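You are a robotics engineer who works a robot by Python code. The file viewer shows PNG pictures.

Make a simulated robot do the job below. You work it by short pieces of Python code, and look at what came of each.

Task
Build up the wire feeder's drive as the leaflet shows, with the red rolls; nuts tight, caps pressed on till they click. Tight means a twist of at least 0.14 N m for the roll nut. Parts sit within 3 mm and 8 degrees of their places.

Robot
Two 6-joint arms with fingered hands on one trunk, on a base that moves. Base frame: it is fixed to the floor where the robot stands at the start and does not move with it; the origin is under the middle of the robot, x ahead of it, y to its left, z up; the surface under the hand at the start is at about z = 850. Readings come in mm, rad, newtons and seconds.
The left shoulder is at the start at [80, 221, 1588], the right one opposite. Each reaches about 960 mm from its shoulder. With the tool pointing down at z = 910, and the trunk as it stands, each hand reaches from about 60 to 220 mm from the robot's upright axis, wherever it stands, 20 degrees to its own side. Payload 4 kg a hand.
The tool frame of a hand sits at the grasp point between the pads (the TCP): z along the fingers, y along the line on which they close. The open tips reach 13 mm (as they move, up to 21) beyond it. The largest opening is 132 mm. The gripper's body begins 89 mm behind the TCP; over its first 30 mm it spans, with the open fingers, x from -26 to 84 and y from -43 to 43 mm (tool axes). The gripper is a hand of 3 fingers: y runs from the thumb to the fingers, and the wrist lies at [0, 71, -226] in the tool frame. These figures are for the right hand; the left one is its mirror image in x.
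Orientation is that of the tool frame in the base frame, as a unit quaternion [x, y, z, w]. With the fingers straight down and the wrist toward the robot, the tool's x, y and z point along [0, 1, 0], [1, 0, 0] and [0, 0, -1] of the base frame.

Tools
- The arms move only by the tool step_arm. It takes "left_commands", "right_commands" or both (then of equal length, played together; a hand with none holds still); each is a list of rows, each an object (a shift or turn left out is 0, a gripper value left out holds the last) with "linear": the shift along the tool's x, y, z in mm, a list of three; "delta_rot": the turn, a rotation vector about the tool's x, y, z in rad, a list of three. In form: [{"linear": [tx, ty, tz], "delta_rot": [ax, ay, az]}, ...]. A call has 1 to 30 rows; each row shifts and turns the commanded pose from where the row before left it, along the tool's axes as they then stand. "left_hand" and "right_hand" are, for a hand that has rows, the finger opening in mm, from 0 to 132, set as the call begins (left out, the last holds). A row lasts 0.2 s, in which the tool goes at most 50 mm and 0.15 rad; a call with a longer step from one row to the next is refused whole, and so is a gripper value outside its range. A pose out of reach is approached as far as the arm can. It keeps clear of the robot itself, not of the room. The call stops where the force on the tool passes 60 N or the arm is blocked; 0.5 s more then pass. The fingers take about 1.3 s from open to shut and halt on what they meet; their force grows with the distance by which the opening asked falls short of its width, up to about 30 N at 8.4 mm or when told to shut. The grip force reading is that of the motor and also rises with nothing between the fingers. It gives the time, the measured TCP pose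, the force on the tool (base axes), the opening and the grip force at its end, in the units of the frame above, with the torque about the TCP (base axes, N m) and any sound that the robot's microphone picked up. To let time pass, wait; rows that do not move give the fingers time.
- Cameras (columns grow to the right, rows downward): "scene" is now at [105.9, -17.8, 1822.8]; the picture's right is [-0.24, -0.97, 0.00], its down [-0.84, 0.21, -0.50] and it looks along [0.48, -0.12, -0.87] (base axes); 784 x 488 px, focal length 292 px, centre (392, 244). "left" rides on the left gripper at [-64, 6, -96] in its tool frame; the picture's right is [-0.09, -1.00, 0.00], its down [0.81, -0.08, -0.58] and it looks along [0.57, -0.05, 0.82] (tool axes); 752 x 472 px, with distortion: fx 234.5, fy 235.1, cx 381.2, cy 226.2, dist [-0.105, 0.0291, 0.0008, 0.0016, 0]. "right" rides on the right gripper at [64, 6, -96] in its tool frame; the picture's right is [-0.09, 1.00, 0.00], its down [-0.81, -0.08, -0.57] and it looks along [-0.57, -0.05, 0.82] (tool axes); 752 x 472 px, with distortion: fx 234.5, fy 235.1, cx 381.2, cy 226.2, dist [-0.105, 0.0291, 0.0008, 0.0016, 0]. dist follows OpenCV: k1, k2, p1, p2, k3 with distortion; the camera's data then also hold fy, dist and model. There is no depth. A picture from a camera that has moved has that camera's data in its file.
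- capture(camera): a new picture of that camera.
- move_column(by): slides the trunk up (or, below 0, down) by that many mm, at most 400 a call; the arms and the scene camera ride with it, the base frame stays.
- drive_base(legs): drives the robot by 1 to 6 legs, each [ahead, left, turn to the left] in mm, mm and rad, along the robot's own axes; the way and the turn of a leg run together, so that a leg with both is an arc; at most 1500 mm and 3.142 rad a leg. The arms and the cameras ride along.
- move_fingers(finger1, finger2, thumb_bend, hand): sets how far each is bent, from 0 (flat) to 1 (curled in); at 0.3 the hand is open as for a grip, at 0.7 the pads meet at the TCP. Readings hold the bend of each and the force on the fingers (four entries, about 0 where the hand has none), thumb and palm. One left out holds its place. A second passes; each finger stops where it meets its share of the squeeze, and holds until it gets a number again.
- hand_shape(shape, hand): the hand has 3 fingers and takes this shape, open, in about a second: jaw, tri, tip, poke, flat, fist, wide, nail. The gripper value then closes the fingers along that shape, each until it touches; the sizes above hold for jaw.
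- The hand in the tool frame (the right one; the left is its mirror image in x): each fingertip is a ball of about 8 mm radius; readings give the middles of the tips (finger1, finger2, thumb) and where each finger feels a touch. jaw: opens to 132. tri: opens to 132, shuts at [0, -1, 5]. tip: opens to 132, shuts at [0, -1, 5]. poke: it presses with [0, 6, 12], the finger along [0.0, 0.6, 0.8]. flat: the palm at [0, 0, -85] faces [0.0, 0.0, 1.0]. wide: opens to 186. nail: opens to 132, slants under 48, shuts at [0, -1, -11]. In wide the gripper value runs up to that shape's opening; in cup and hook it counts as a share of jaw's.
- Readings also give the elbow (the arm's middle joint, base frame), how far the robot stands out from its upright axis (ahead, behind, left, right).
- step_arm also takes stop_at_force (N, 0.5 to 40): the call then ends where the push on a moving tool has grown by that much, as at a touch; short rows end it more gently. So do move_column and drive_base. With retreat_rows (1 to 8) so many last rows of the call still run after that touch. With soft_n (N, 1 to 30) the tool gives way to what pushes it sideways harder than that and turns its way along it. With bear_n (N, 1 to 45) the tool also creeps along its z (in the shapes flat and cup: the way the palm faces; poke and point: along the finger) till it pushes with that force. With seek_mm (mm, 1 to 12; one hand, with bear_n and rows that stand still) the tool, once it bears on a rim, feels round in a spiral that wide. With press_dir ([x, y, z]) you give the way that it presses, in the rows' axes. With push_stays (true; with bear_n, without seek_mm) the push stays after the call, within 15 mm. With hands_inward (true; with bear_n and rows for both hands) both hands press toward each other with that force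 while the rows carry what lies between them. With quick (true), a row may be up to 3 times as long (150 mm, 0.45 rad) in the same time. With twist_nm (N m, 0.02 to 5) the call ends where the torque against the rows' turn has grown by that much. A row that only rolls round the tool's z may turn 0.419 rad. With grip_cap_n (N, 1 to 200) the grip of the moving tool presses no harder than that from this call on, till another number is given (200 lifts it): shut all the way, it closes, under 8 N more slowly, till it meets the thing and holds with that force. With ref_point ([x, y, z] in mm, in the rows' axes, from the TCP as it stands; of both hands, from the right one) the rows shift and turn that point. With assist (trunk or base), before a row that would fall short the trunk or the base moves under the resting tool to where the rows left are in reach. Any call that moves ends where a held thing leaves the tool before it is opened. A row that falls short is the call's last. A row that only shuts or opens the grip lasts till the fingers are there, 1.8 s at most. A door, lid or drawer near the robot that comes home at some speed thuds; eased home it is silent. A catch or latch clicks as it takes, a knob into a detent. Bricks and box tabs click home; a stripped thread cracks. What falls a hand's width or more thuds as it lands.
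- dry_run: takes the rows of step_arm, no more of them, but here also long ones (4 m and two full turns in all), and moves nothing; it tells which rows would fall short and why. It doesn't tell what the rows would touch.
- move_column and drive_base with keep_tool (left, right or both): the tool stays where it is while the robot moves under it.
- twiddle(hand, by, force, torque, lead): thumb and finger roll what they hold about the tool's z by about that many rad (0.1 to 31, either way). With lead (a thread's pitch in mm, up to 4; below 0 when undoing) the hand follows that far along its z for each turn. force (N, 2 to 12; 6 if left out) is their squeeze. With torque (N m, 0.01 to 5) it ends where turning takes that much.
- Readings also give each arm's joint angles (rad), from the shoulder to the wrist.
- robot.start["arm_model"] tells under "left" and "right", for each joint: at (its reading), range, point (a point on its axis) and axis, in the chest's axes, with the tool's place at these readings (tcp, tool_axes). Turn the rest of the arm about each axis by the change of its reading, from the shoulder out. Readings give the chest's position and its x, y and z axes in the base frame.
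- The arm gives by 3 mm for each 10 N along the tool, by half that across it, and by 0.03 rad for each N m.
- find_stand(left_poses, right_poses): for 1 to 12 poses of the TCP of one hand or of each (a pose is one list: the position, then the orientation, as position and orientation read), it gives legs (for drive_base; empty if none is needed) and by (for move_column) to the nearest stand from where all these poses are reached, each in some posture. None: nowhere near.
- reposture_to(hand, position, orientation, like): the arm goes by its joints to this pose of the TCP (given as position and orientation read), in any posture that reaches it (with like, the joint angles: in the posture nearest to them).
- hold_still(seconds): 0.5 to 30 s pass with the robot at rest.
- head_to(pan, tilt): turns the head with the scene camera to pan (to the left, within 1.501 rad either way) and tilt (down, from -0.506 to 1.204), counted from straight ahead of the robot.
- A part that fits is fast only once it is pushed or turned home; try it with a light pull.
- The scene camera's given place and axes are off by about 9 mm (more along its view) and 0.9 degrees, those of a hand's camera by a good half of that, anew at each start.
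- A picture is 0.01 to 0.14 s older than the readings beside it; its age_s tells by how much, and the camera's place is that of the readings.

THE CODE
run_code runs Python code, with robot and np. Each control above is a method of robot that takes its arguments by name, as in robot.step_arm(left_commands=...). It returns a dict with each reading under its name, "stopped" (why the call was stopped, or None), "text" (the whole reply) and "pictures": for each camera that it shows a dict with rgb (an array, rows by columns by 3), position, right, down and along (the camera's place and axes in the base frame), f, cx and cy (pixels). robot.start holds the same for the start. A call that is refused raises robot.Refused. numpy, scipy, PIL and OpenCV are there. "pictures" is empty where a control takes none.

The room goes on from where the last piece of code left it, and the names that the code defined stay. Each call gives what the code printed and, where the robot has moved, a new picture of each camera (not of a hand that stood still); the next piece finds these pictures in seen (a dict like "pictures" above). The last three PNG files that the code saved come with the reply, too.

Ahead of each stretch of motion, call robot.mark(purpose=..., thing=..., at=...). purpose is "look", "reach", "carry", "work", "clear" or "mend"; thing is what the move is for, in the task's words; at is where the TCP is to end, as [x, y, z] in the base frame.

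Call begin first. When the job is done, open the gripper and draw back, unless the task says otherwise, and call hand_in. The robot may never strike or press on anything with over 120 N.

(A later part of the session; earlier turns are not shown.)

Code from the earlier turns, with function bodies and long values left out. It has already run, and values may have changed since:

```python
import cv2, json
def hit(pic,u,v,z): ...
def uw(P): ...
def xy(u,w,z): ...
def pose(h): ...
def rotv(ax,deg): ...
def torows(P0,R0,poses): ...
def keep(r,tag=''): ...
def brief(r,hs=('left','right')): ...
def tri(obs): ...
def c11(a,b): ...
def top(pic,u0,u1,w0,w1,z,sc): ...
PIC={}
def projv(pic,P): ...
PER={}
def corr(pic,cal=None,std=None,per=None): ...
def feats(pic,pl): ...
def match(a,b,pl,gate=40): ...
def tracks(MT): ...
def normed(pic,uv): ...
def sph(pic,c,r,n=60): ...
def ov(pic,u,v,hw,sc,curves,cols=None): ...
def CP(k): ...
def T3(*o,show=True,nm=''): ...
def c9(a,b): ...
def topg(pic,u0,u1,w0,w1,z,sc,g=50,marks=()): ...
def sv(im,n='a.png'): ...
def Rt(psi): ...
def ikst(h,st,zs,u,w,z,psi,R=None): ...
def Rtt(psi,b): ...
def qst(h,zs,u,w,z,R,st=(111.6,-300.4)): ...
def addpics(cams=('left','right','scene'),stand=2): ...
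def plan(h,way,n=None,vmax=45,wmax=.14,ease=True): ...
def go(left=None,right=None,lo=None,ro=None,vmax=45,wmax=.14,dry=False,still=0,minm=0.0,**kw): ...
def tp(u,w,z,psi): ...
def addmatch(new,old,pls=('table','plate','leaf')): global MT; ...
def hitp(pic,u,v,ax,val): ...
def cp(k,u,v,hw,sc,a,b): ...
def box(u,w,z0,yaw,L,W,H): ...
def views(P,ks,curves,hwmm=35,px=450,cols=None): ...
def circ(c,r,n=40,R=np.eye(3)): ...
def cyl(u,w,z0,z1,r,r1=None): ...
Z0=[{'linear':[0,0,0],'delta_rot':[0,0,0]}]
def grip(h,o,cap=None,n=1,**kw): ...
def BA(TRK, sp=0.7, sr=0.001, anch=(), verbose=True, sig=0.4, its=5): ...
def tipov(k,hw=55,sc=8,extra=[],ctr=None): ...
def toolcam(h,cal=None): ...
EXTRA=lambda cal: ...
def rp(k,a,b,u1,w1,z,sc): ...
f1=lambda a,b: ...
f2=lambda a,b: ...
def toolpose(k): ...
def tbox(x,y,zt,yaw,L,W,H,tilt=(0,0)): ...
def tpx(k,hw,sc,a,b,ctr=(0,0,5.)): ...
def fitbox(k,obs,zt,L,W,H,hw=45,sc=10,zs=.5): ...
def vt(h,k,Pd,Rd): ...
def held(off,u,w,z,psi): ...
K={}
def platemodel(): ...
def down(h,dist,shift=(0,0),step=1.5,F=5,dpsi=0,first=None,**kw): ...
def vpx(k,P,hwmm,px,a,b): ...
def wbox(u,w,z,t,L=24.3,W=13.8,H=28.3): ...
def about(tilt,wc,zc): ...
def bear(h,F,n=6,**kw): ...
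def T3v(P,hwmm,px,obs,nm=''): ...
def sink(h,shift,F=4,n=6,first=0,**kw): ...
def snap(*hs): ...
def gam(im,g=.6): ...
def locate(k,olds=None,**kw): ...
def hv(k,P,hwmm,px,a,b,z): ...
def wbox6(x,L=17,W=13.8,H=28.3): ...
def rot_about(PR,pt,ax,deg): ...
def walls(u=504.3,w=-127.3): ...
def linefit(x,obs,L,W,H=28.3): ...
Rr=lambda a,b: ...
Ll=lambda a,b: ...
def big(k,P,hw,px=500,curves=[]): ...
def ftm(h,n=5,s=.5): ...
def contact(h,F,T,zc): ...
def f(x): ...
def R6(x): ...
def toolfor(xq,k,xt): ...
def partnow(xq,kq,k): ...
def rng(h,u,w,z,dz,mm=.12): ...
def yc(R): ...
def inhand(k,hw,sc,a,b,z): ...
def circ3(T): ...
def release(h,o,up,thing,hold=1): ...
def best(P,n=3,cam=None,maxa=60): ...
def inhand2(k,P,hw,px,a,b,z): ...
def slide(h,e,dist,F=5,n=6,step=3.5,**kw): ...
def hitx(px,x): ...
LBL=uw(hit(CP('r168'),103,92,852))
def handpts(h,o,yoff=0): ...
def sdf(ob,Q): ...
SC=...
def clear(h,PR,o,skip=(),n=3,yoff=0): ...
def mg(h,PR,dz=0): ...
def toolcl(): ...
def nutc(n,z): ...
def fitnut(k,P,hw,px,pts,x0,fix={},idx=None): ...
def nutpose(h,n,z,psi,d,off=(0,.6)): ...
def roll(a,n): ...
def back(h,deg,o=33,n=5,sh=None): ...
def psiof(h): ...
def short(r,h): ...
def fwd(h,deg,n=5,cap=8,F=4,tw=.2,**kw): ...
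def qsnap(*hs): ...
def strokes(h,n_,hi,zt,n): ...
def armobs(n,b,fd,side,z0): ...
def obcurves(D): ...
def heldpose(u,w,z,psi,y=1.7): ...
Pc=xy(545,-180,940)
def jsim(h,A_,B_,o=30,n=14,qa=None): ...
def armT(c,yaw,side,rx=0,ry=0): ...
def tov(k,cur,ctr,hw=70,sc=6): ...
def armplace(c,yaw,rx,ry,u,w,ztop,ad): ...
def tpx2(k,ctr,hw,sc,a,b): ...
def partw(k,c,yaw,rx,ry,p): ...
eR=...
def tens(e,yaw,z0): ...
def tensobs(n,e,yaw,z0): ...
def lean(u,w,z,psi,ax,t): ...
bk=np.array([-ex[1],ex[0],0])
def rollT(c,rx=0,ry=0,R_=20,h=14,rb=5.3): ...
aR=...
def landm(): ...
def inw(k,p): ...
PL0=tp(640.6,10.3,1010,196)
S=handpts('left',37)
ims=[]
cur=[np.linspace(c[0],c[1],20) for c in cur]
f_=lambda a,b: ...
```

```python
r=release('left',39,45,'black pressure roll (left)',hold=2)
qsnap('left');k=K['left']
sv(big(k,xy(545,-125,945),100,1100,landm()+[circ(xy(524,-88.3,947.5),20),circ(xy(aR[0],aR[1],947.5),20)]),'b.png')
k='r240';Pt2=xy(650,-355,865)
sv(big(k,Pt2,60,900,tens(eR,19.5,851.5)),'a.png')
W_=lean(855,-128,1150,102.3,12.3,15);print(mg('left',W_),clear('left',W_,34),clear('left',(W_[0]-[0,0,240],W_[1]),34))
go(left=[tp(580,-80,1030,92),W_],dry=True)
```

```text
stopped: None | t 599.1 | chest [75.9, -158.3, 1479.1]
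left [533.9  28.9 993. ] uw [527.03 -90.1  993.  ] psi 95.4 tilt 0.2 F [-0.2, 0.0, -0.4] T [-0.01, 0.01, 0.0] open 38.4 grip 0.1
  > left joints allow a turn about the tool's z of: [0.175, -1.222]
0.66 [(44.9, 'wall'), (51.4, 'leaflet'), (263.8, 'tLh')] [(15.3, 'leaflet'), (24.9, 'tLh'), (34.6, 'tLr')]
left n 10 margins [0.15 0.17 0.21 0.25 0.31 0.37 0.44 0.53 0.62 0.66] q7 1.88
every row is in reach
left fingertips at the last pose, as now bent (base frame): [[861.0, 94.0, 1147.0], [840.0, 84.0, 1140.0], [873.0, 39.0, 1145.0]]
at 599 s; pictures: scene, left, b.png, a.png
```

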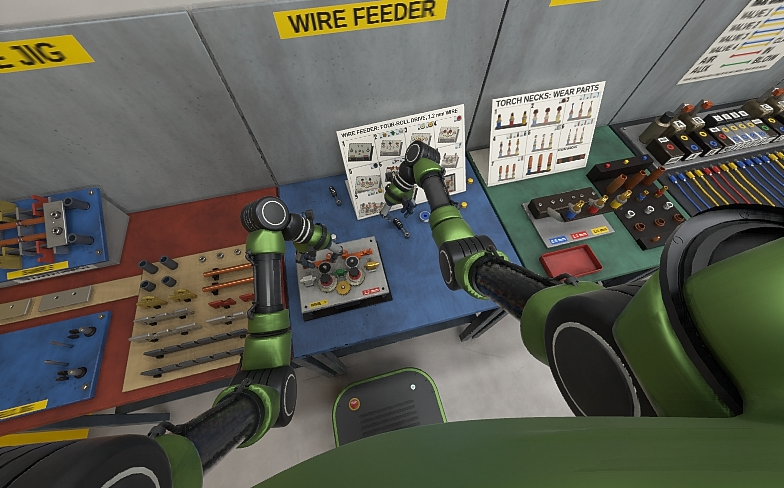

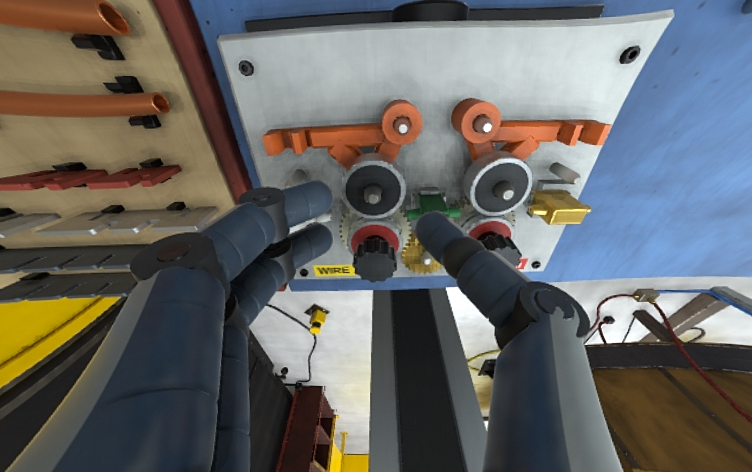

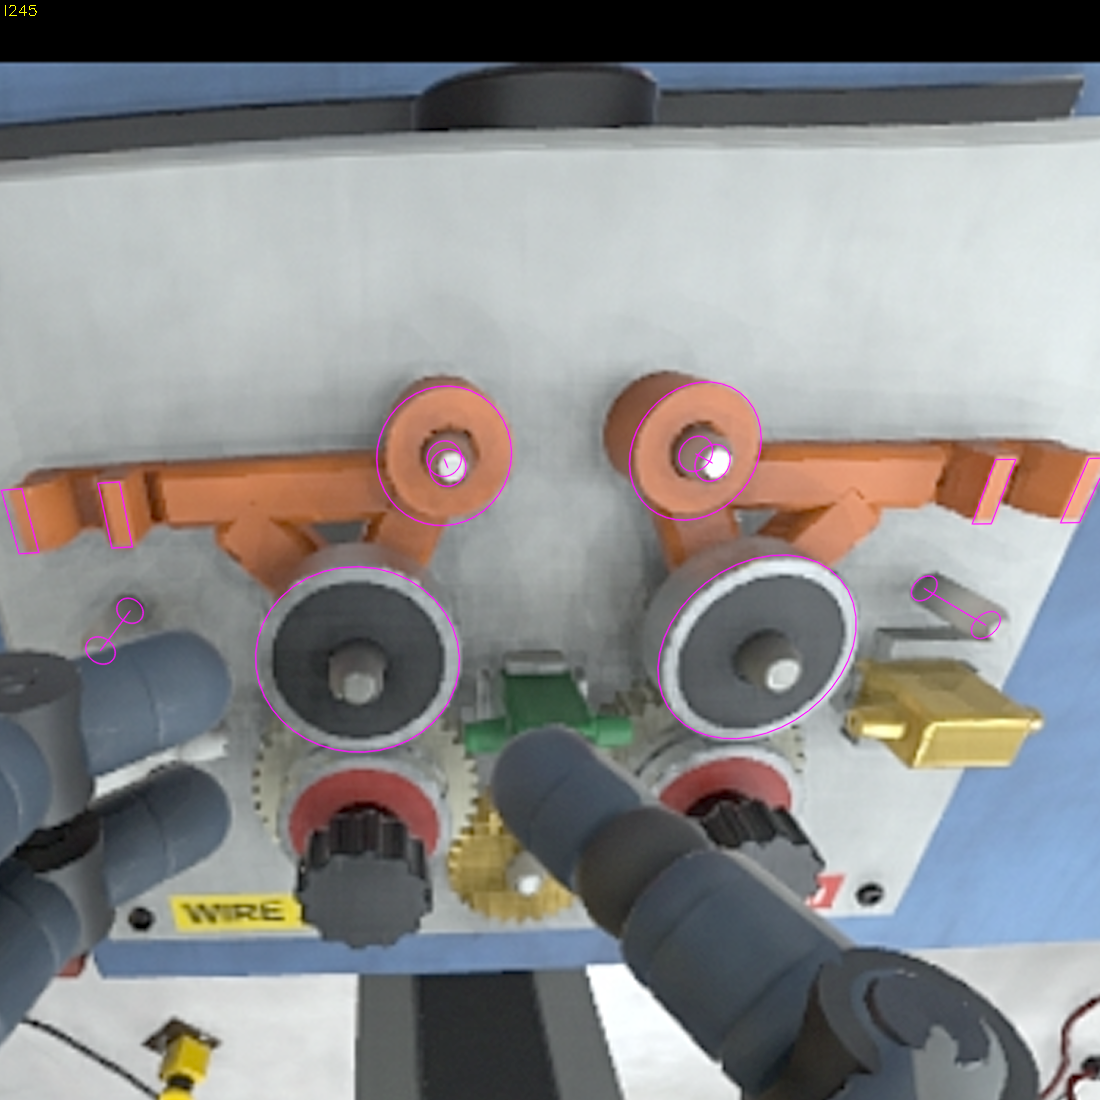

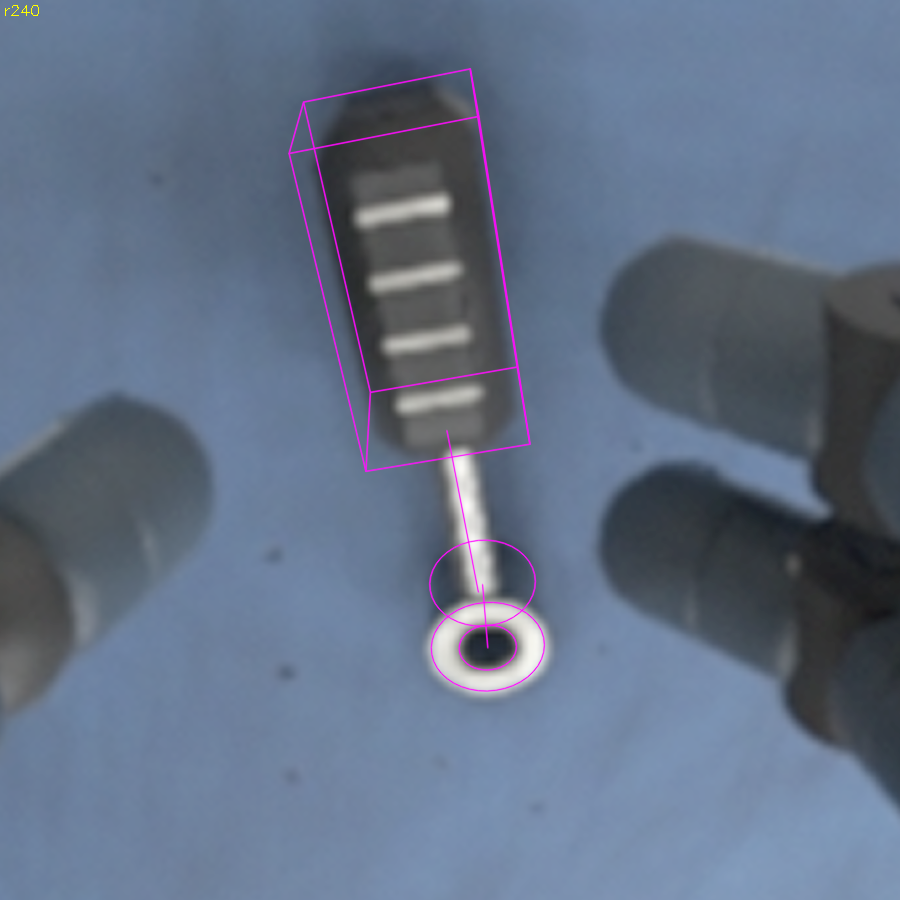

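```python
T=vt('right','r240',*held((0,-0.3),673.2,-347.5,867.3,289.0));print(uw(T[0]),mg('right',T))
robot.mark(purpose='reach',thing='tensioners',at=T[0].tolist())
r=go(left=[tp(580,-80,1030,92),W_],right=[(T[0]+[0,0,22],T[1])],lo=32,ro=32)
r=go(right=[T],vmax=9,stop_at_force=5)
snap('right');k=K['right']
def tensT(e,yaw,rx=0,ry=0):
    """tensioner in the tool frame: e = eye top centre, yaw = direction eye->handle, z down"""
    Rm=rotv([1,0,0],rx)@rotv([0,1,0],ry)@rotv([0,0,1],yaw);F=lambda p:np.array(p,float)@Rm.T+np.array(e)
    c=[F(circ([0,0,0],8.2)),F(circ([0,0,0],4.2)),F(circ([0,0,16],8.2)),F([[8,0,2],[36,0,2]])]
    for x in(44.6,52.5,60.4,68.3):c.append(F([[x,-5.5,-6.3],[x,5.5,-6.3]]))
    c.append(F([[40,-5.5,-6],[73,-5.5,-6],[73,5.5,-6],[40,5.5,-6],[40,-5.5,-6]]))
    c.append(F([[40,-10.5,-1],[73,-10.5,-1],[73,10.5,-1],[40,10.5,-1],[40,-10.5,-1]]))
    return c
sv(tov(k,tensT([-56.5,-0.3,-0.2],0),[-15,0,0],75,6),'a.png')
```

```text
[ 673.99 -347.55  864.89] 0.38
stopped: None | t 601.6 | chest [78.1, -158.3, 1479.6]
left [ 859.3   64.1 1152.5] uw [ 852.15 -127.87 1152.5 ] psi 115.0 tilt 15.0 F [0.2, 0.7, -0.8] T [0.02, 0.02, -0.03] open 30.6 grip 0.0
right [ 733.9 -190.3  887. ] uw [ 673.5  -348.17  887.  ] psi -58.1 tilt 0.2 F [0.2, -1.2, 0.4] T [-0.03, 0.01, -0.03] open 31.5 grip 0.0
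  > left joints allow a turn about the tool's z of: [0.524, -0.873]
  > right joints allow a turn about the tool's z of: [1.745, -0.873]
stopped: None | t 603.2 | chest [78.1, -158.2, 1479.6]
right [ 734.  -189.9  864.9] uw [ 673.69 -347.8   864.9 ] psi -58.1 tilt 0.2 F [-0.2, 0.5, -0.3] T [0.02, 0.0, -0.01] open 31.5 grip 0.0
  > right joints allow a turn about the tool's z of: [1.745, -0.524]
r246 n 22 med 0.1 corr [-0.21  0.63  0.06] sd [0.19 0.18 0.8 ] | tool [ 673.74 -347.75  865.86] psi 289.1 z-axis [ 0.26 -0.32]
at 603 s; pictures: scene, right, left, a.png
```

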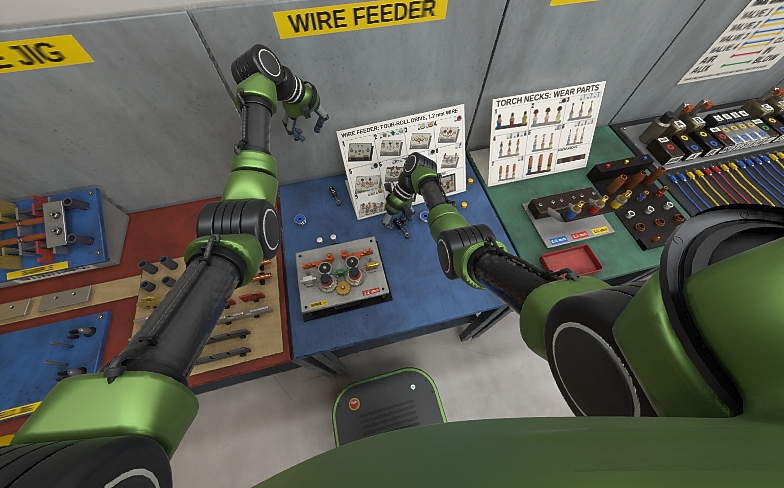

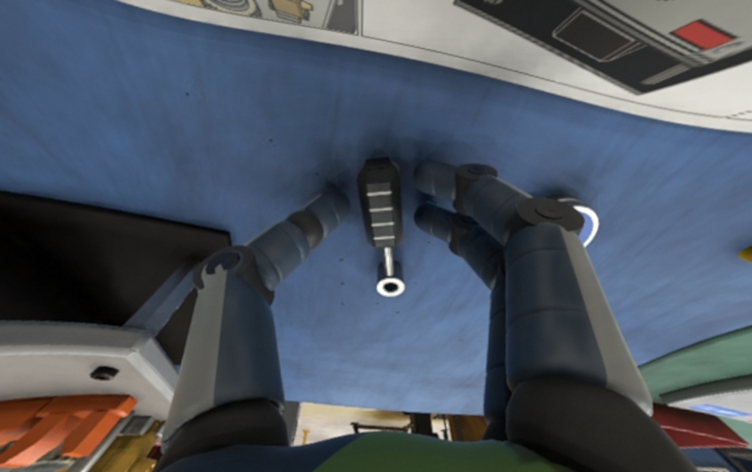

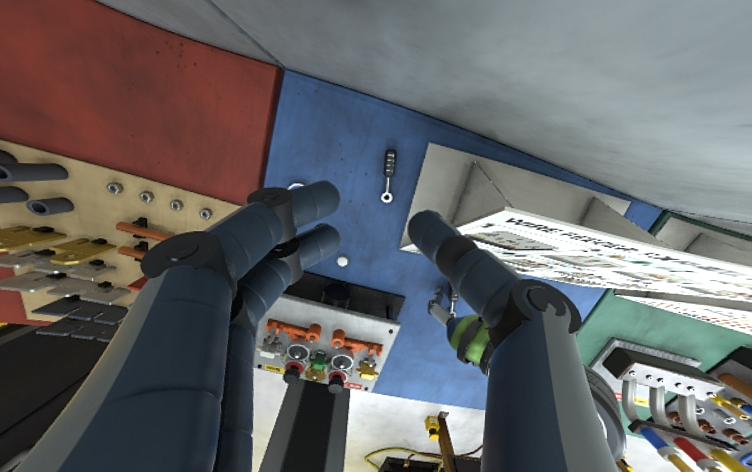

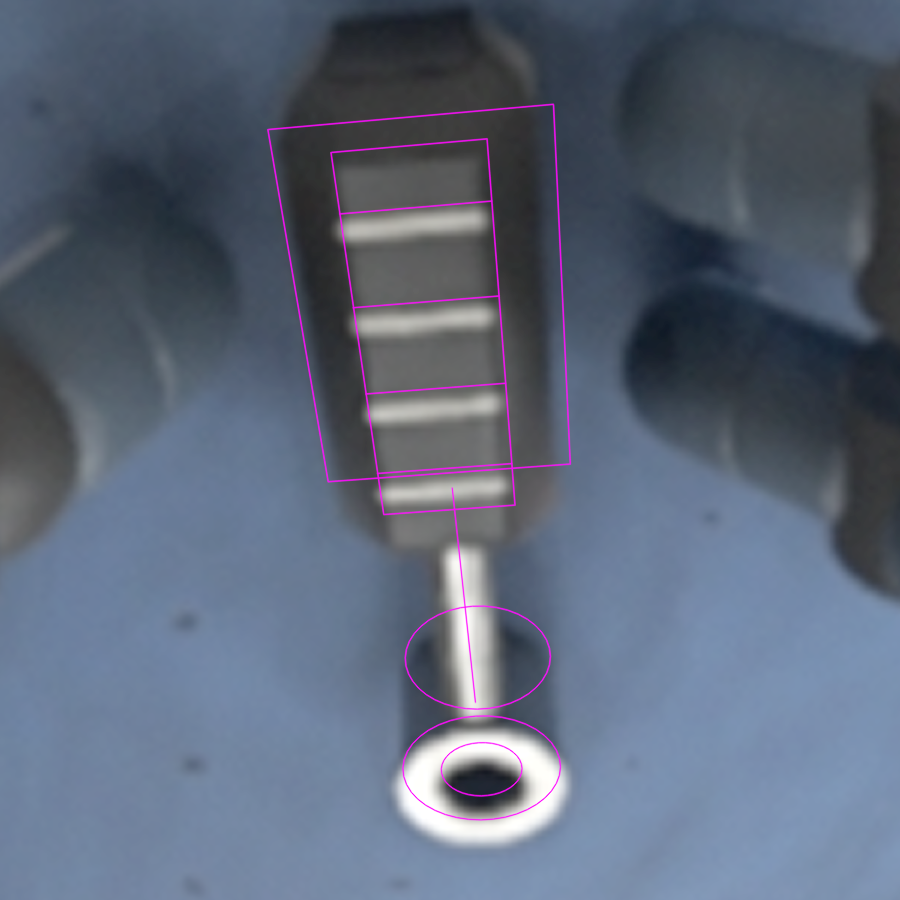

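```python
P,R=pose('right')
r=keep(robot.step_arm(right_commands=torows(P,R,[(P+[0,0,1.0],R)])+Z0*6,right_hand=0,grip_cap_n=22));brief(r,('right',));print(r['right_fingertips'],r['right_finger forces'],r.get('right_touch'))
snap('right');k=K['right']
sv(np.hstack([tov('r246',tensT([-56.8,-0.3,-2.3],0),[-15,0,0],75,6),tov(k,tensT([-56.8,-0.3,-1.5],0),[-15,0,0],75,6)]),'a.png')
```

```text
stopped: None | t 605.5 | chest [78.2, -158.3, 1479.6]
right [ 734.4 -190.4  866.4] uw [ 673.97 -348.37  866.4 ] psi -58.1 tilt 0.3 F [0.0, -0.3, 0.5] T [-0.01, -0.03, -0.01] open 14.9 grip 21.9
  > right joints allow a turn about the tool's z of: [1.745, -0.524]
[[11.8, 13.6, 5.5], [-11.7, 14.5, 4.5], [-0.1, -16.0, 2.9]] [11.3, 11.2, 0.0, 0.0, 22.6, 0.0] [[11.4, 9.0, 5.0], [-12.0, 8.4, 4.4], [-0.2, -9.7, 3.7]]
r247 n 20 med 0.04 corr [-0.09 -1.32 -0.1 ] sd [0.18 0.17 0.8 ] | tool [ 673.43 -347.71  867.58] psi 289.1 z-axis [ 0.24 -0.14]
at 606 s; pictures: scene, right, a.png
```

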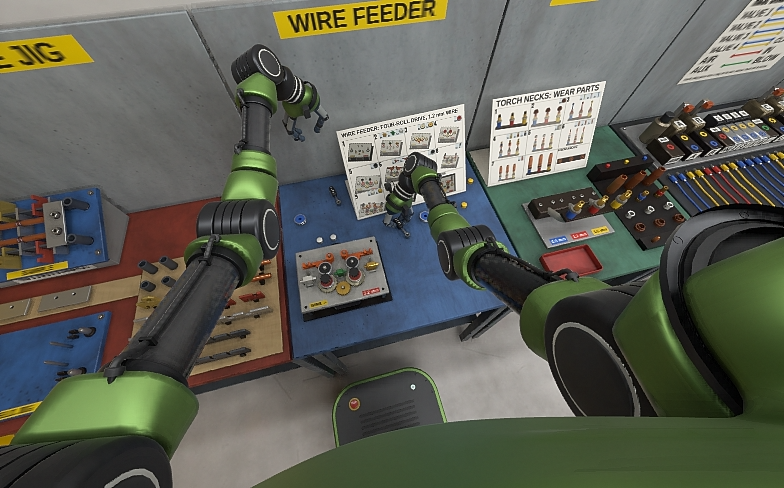

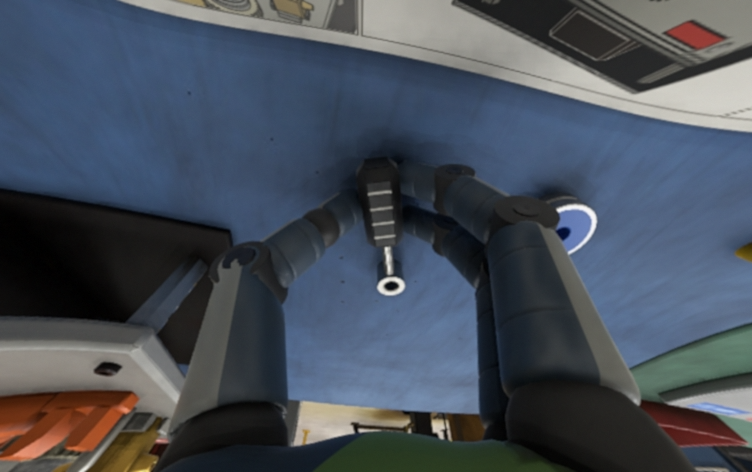

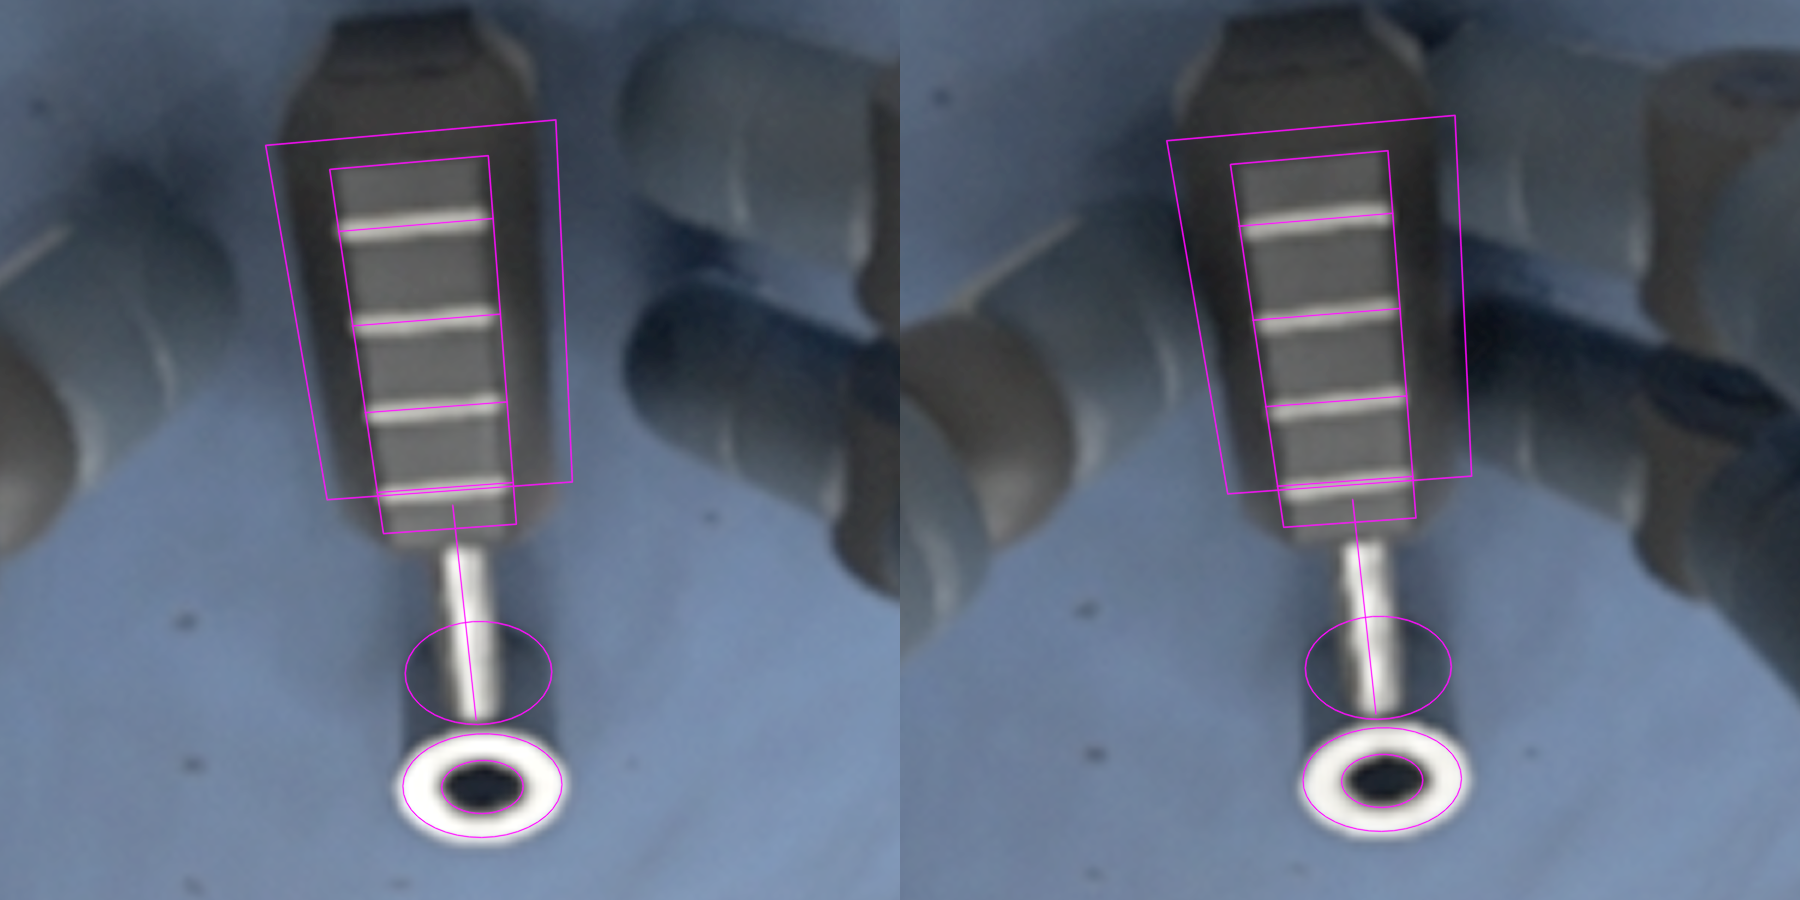

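```python
tpR=uw(T3(('r222',*vpx('r222',Pc,60,900,148,227)),('r223',*vpx('r223',Pc,60,900,143,218)),('r224',*vpx('r224',Pc,60,900,174,217)),('l245',*vpx('l245',xy(545,-125,945),100,1100,991,622)),nm='tpR'))
def tplace(e,yaw,rx,ry,u,w,zb,d=0):
    """tool pose that holds the tensioner level, eye bottom at (u,w,zb), handle direction d"""
    return armplace(e,yaw,rx,ry,u,w,zb+16,d)
ER=(np.array([-56.8,0,-1.5]),0,0,0)
H=tplace(*ER,tpR[0],tpR[1],tpR[2]+5);S_=tplace(*ER,tpR[0],tpR[1],922.3);print(uw(H[0]),uw(H[1][:,1]),mg('right',H))
for k_ in('tRe','tRr','tRh'):SC.pop(k_,None)
print(clear('right',S_,15,n=3),clear('right',S_,26,n=3))
P,R=pose('right')
robot.mark(purpose='carry',thing='right tensioner',at=S_[0].tolist())
way=[(P+[0,0,40],R),tp(660,-325,965,280),(H[0]+xy(15,-25,16),H[1]),(H[0]+[0,0,10],H[1]),H]
r=go(right=way,vmax=32,wmax=.1,still=1)
snap('right');k=K['right']
sv(tov(k,tensT(*ER),[-15,0,0],75,6),'a.png')
Pz=xy(545,-215,940)
sv(big(k,Pz,55,1000,landm()+cyl(tpR[0],tpR[1],922.3,tpR[2],3.7,2.5)+[circ(xy(aR[0],aR[1],957),3),circ(xy(aR[0],aR[1],947.5),20)]),'b.png');print(partw(k,*ER,[0,0,16]),partw(k,*ER,[26,0,5]))
```

```text
tpR [ 528.16 -219.89  943.38] [0.18, 0.27, 0.37, 0.17]
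[ 584.96 -219.89  962.88] [-0. -1.  0.] 0.35
[(2.1, 'plate'), (4.9, 'Rbar'), (5.1, 'Rpo')] [(2.1, 'plate'), (6.8, 'Rbar'), (7.3, 'Rpo')]
stopped: None | t 608.0 | chest [77.7, -158.1, 1479.6]
right [619.2 -85.1 963.5] uw [ 584.96 -220.17  963.5 ] psi -77.4 tilt 0.2 F [-0.6, -0.1, -1.4] T [0.0, 0.02, -0.01] open 15.4 grip 22.2
  > right joints allow a turn about the tool's z of: [1.047, -0.524]
r248 n 15 med 0.11 corr [ 0.53  0.45 -0.1 ] sd [0.59 0.51 0.43] | tool [ 584.65 -218.45  964.05] psi 270.0 z-axis [ 0.13 -0.04]
[ 527.88 -218.45  949.42] [ 553.86 -218.45  960.48]
at 608 s; pictures: scene, right, a.png, b.png
```

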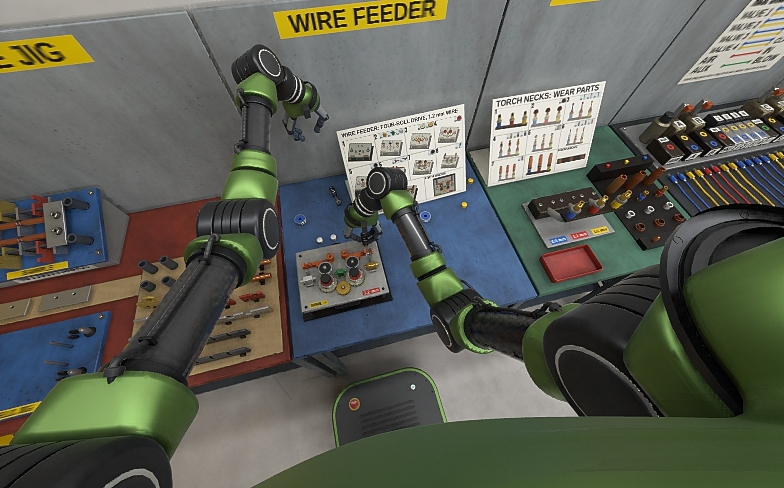

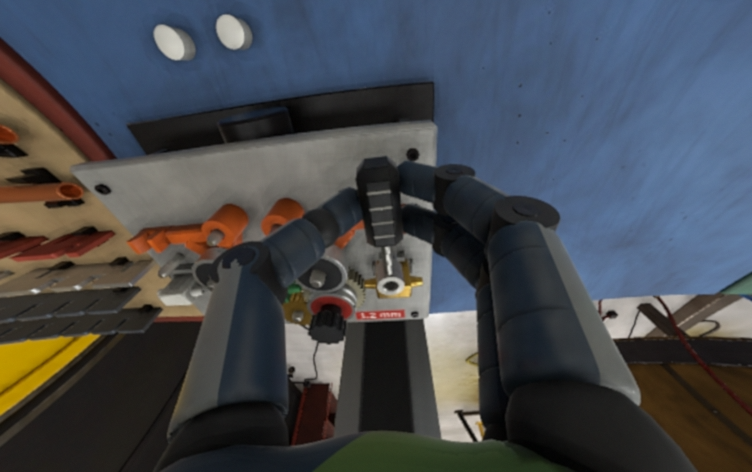

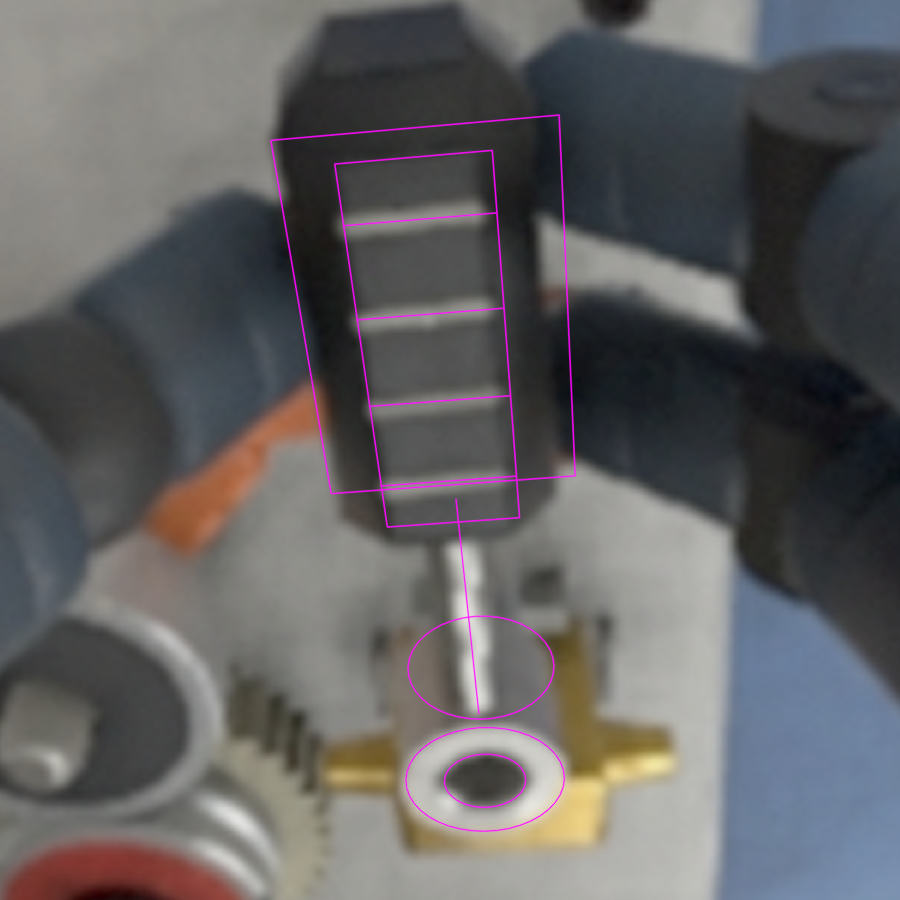

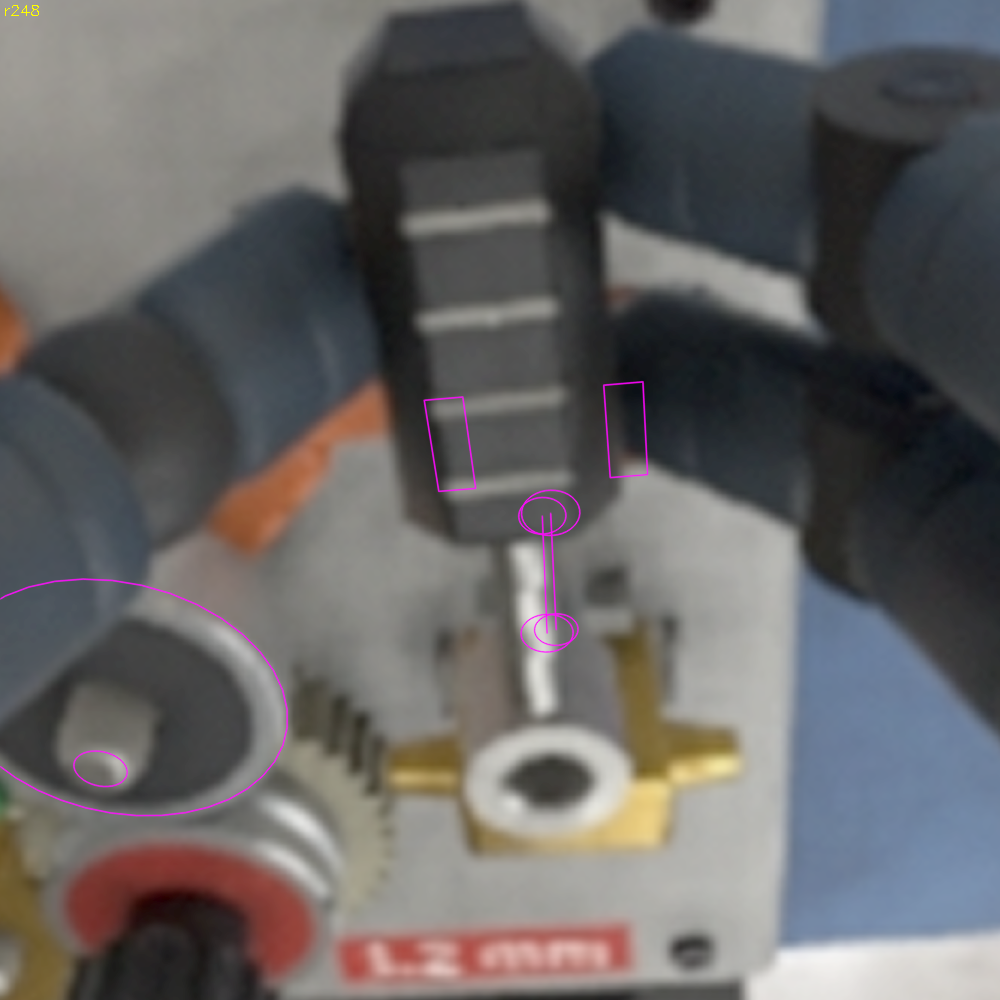

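```python
ER=(np.array([-56.8,0,-1.5]),-0.5,1.8,0)
print(partw(k,*ER,[0,0,16]))
T=vt('right',k,*tplace(*ER,528.0,-219.2,946.3));print(uw(T[0])-uw(pose('right')[0]))
r=go(right=[T],still=1)
snap('right');k=K['right'];print(partw(k,*ER,[0,0,16]),partw(k,*ER,[26,0,5]))
gold=box(504,-219.1,922.3,90,25,14,28.3)
sv(big(k,Pz,55,1000,landm()+gold+[circ(xy(aR[0],aR[1],957),3),circ(xy(aR[0],aR[1],947.5),20)]),'b.png')
sv(tov(k,tensT(*ER),[-15,0,0],75,6),'a.png')
```

```text
[ 527.88 -217.95  949.43]
[ 0.15 -1.29 -3.25]
stopped: None | t 608.6 | chest [76.8, -157.6, 1478.8]
right [619.2 -84.3 960.3] uw [ 585.14 -219.39  960.3 ] psi -77.6 tilt 1.5 F [-0.2, 0.3, -0.5] T [-0.02, 0.01, 0.01] open 15.4 grip 22.0
  > right joints allow a turn about the tool's z of: [1.047, -0.524]
r249 n 21 med 0.24 corr [ 0.33 -0.93 -0.89] sd [0.47 0.55 0.43] | tool [ 585.94 -219.15  960.13] psi 269.6 z-axis [-0.22 -1.49]
[ 529.09 -218.6   945.83] [ 555.13 -218.62  956.74]
at 609 s; pictures: scene, right, b.png, a.png
```

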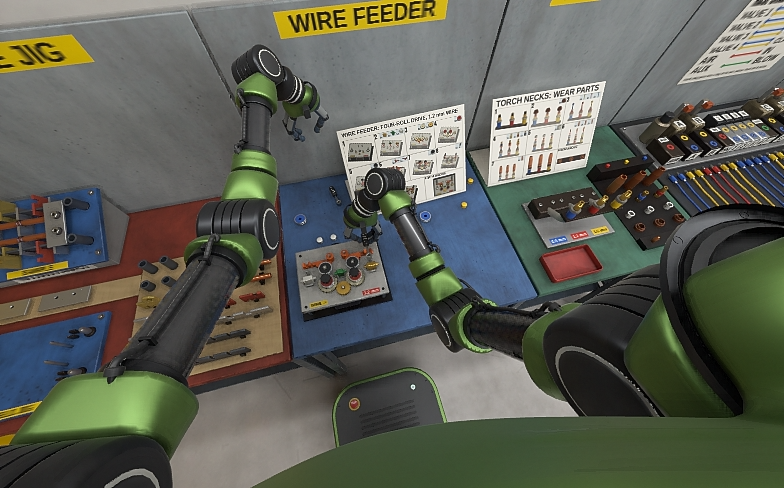

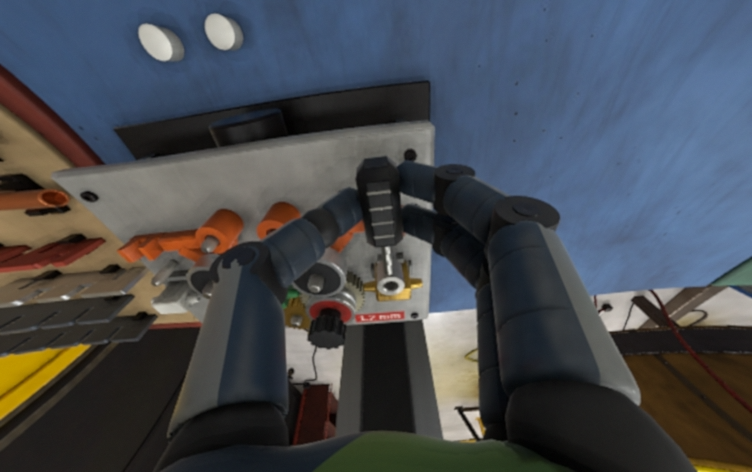

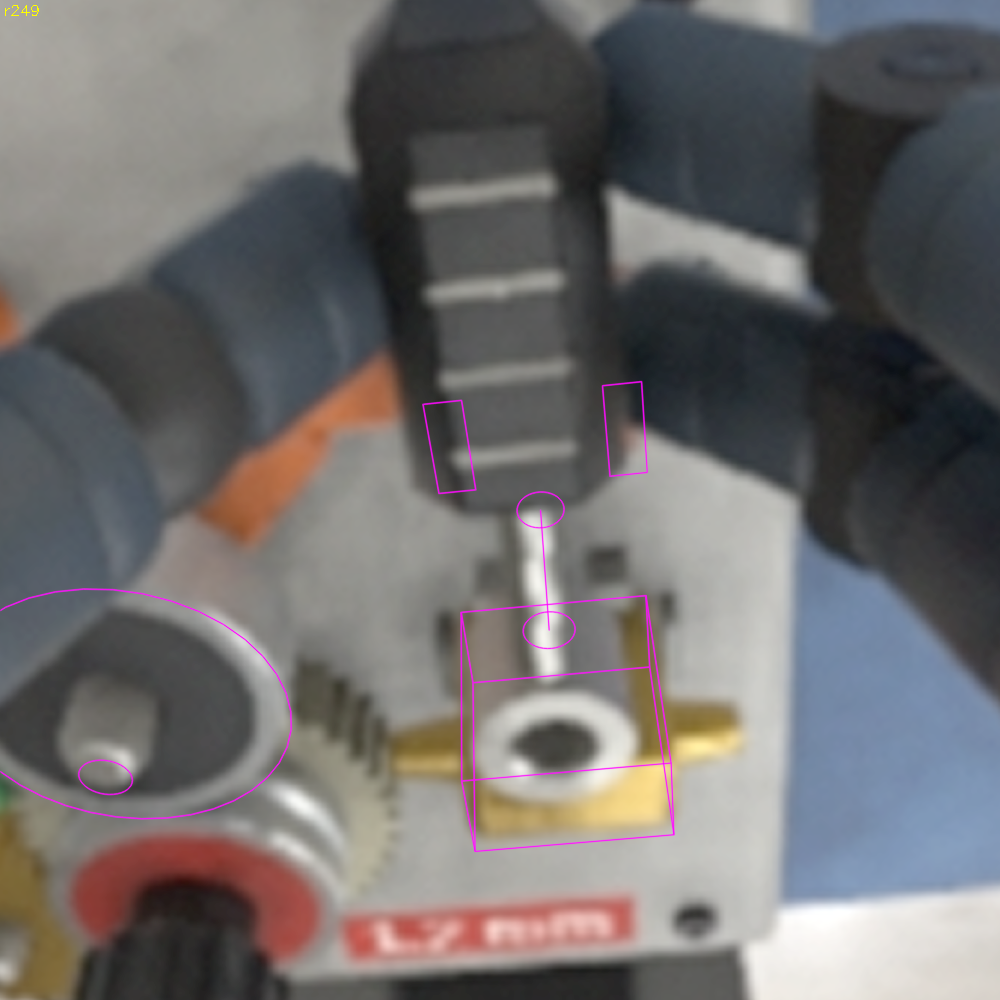

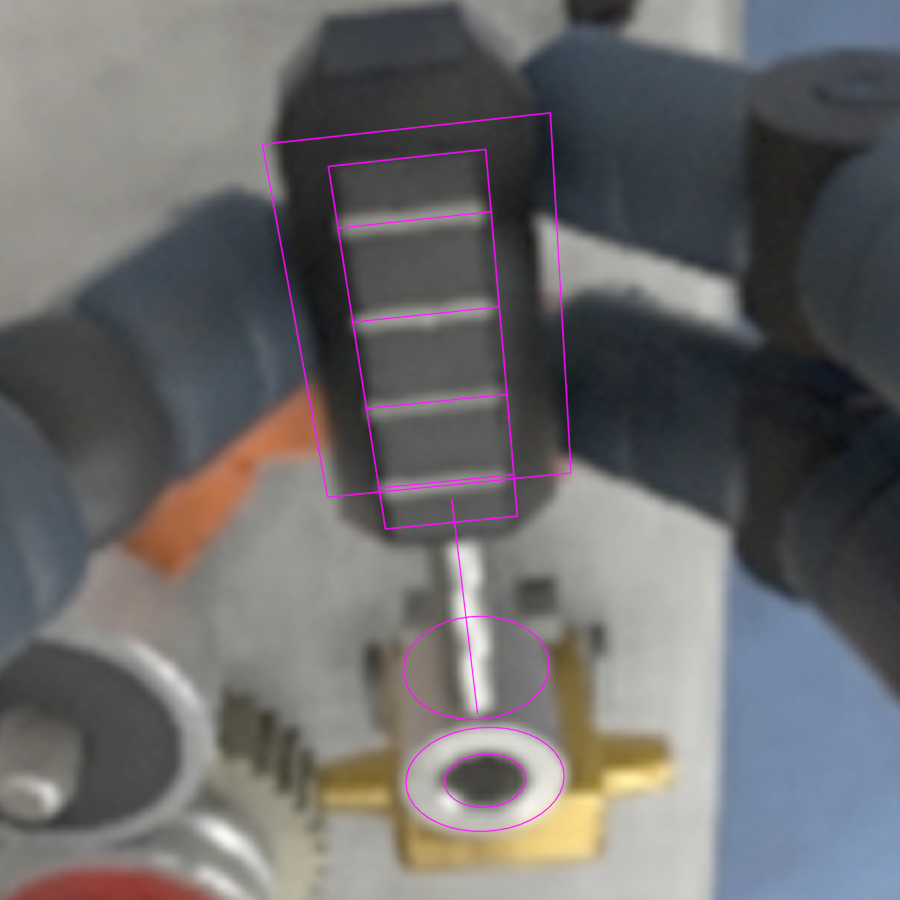

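```python
def blob(k,X,rmm=5.5,dark=True,it=3):
    """centroid of a dark spot near X, measured in the rectified horizontal plane"""
    p=CP(k);g=cv2.cvtColor(p['rgb'],cv2.COLOR_RGB2GRAY).astype('f4');X=np.array(X,float)
    for i in range(it):
        s=np.arange(-rmm*1.5,rmm*1.5+.01,.25);a,b=np.meshgrid(s,s);Q=X+np.c_[a.ravel(),b.ravel(),0*a.ravel()]
        uv=projv(p,Q).astype('f4')
        if not np.isfinite(uv).all() or uv[:,0].min()<1 or uv[:,0].max()>750 or uv[:,1].min()<1 or uv[:,1].max()>470:return None
        v=cv2.remap(g,uv[:,0].reshape(a.shape),uv[:,1].reshape(a.shape),cv2.INTER_CUBIC);rr=np.hypot(a,b)
        bg=np.median(v[(rr>rmm)&(rr<rmm*1.3)]);lo=np.percentile(v[rr<rmm],20)
        if bg-lo<25:return None
        w=np.clip(((bg-v)/(bg-lo)-.3)/.3,0,1)*(rr<rmm*1.15);X=X+np.array([(w*a).sum(),(w*b).sum(),0])/w.sum()
    return projv(p,X)[0],w.sum()/16,X
for k_,pts in(('l245',[(246,68),(630,54),(303,272),(536,265)]),('r238',[(143,48),(502,50),(453,253)])):
    print(k_,[uw(hit(CP(k_),a,b,923.5)).round(1) for a,b in pts])
```

```text
l245 [array([595. , -18.3, 923.5]), array([ 595. , -238.6,  923.5]), array([432.9, -17.2, 923.5]), array([ 430.8, -238.5,  923.5])]
r238 [array([595.2, -18. , 923.5]), array([ 594.7, -237.8,  923.5]), array([ 432.1, -237.1,  923.5])]
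at 609 s; pictures: none, as the robot has not moved
```

```python
SCR0={'bl':(595,-18),'br':(595,-237.8),'fl':(432.5,-17.5),'fr':(432,-237.5)};SCR={}
ks=[k_ for k_ in PIC if k_ in PER and k_!='lt' and PIC[k_]['cam']!='scene' and int(k_[1:])>=100 and np.any(PER[k_]!=0)]
for nm,(u,w) in SCR0.items():
    X=xy(u,w,923.5);obs=[]
    for k_ in ks:
        p=CP(k_);d=X-p['position'];L=np.linalg.norm(d)
        if L>300 or d@p['along']/L<.55 or -d[2]/L<.55:continue
        o=blob(k_,X)
        if o and np.linalg.norm(o[2]-X)<3.5 and 35<o[1]<110:obs.append((k_,o))
    for it in range(4):
        Xn,e=tri([(CP(k_),*o[0]) for k_,o in obs]);e=np.array(e);obs=[o for o,e_ in zip(obs,e) if e_<max(np.percentile(e,85),.4)]
    SCR[nm]=Xn;print(nm,uw(Xn),len(obs),np.median(e),np.median([o[1] for _,o in obs]),[k_ for k_,_ in obs][::4])
```

```text
bl [595.08 -18.57 922.73] 18 0.22 60.99947 ['l109', 'l113', 'l171', 'l184', 'l192']
br [ 594.66 -237.45  922.76] 20 0.21 58.02707 ['r101', 'r108', 'l174', 'r220', 'r224']
fl [432.35 -16.37 922.35] 42 0.16 64.690994 ['r119', 'r124', 'r128', 'r132', 'r136', 'r140', 'r144', 'r158', 'r195', 'r202', 'r212']
fr [ 431.66 -236.83  922.77] 26 0.13 54.14206 ['r105', 'r195', 'r200', 'r204', 'r208', 'r212', 'r235']
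at 609 s; pictures: none, as the robot has not moved
```

```python
def reloc(k,extra=[],show=True,srot=.0025):
    obs=[]
    for nm,X in SCR.items():
        p=CP(k);d=X-p['position']
        if d@p['along']/np.linalg.norm(d)<.45:continue
        o=blob(k,X)
        if o and np.linalg.norm(o[2]-X)<5 and 38<o[1]<95:obs.append((nm,X,o[0]))
    obs+=[('x',np.array(X,float),np.array(uv,float)) for X,uv in extra]
    pr=np.r_[[1.5]*3,[srot]*3]
    def f(x):
        p=corr(PIC[k],per=x*pr);return np.r_[np.concatenate([(projv(p,X)[0]-uv)/.35 for _,X,uv in obs]),x]
    x=np.zeros(6)
    for i in range(5):
        r0=f(x);J=np.stack([(f(x+1e-3*e_)-r0)/1e-3 for e_ in np.eye(6)],1);x=x-np.linalg.solve(J.T@J,J.T@r0)
    PER[k]=x*pr;P,R=toolpose(k)
    if show:print(k,[o[0] for o in obs],'res px',(f(x)[:-6]*.35).round(2),'corr',PER[k][:3],'tool',uw(P),'psi %.1f'%((np.degrees(np.arctan2(R[1,1],R[0,1]))-12.8)%360))
AXR=xy(*aR)
ex248=[(AXR,vpx('r248',Pz,55,1000,101,768))];ex249=[(AXR,vpx('r249',Pz,55,1000,105,764))]
reloc('r248',ex248);print(partw('r248',*ER,[0,0,16]))
reloc('r249',ex249);print(partw('r249',*ER,[0,0,16]),partw('r249',*ER,[26,0,5]))
sv(big(k,Pz,55,1000,landm()+gold+[circ(xy(aR[0],aR[1],957),3),circ(xy(aR[0],aR[1],947.5),20)]),'b.png')
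```

```text
r248 ['bl', 'br', 'fr', 'x'] res px [ 0.63  0.4   0.51 -1.51 -1.25  0.2  -0.38  1.1 ] corr [ 2.19  1.34 -0.22] tool [ 586.14 -218.61  964.1 ] psi 270.3
[ 529.33 -218.47  949.65]
r249 ['bl', 'br', 'fr', 'x'] res px [ 0.75  0.57  0.53 -2.05 -1.71  0.51 -0.22  1.34] corr [ 1.56  0.18 -0.33] tool [ 586.82 -219.18  961.  ] psi 270.0
[ 529.88 -219.12  947.03] [ 555.98 -218.9   957.79]
at 609 s; pictures: b.png
```

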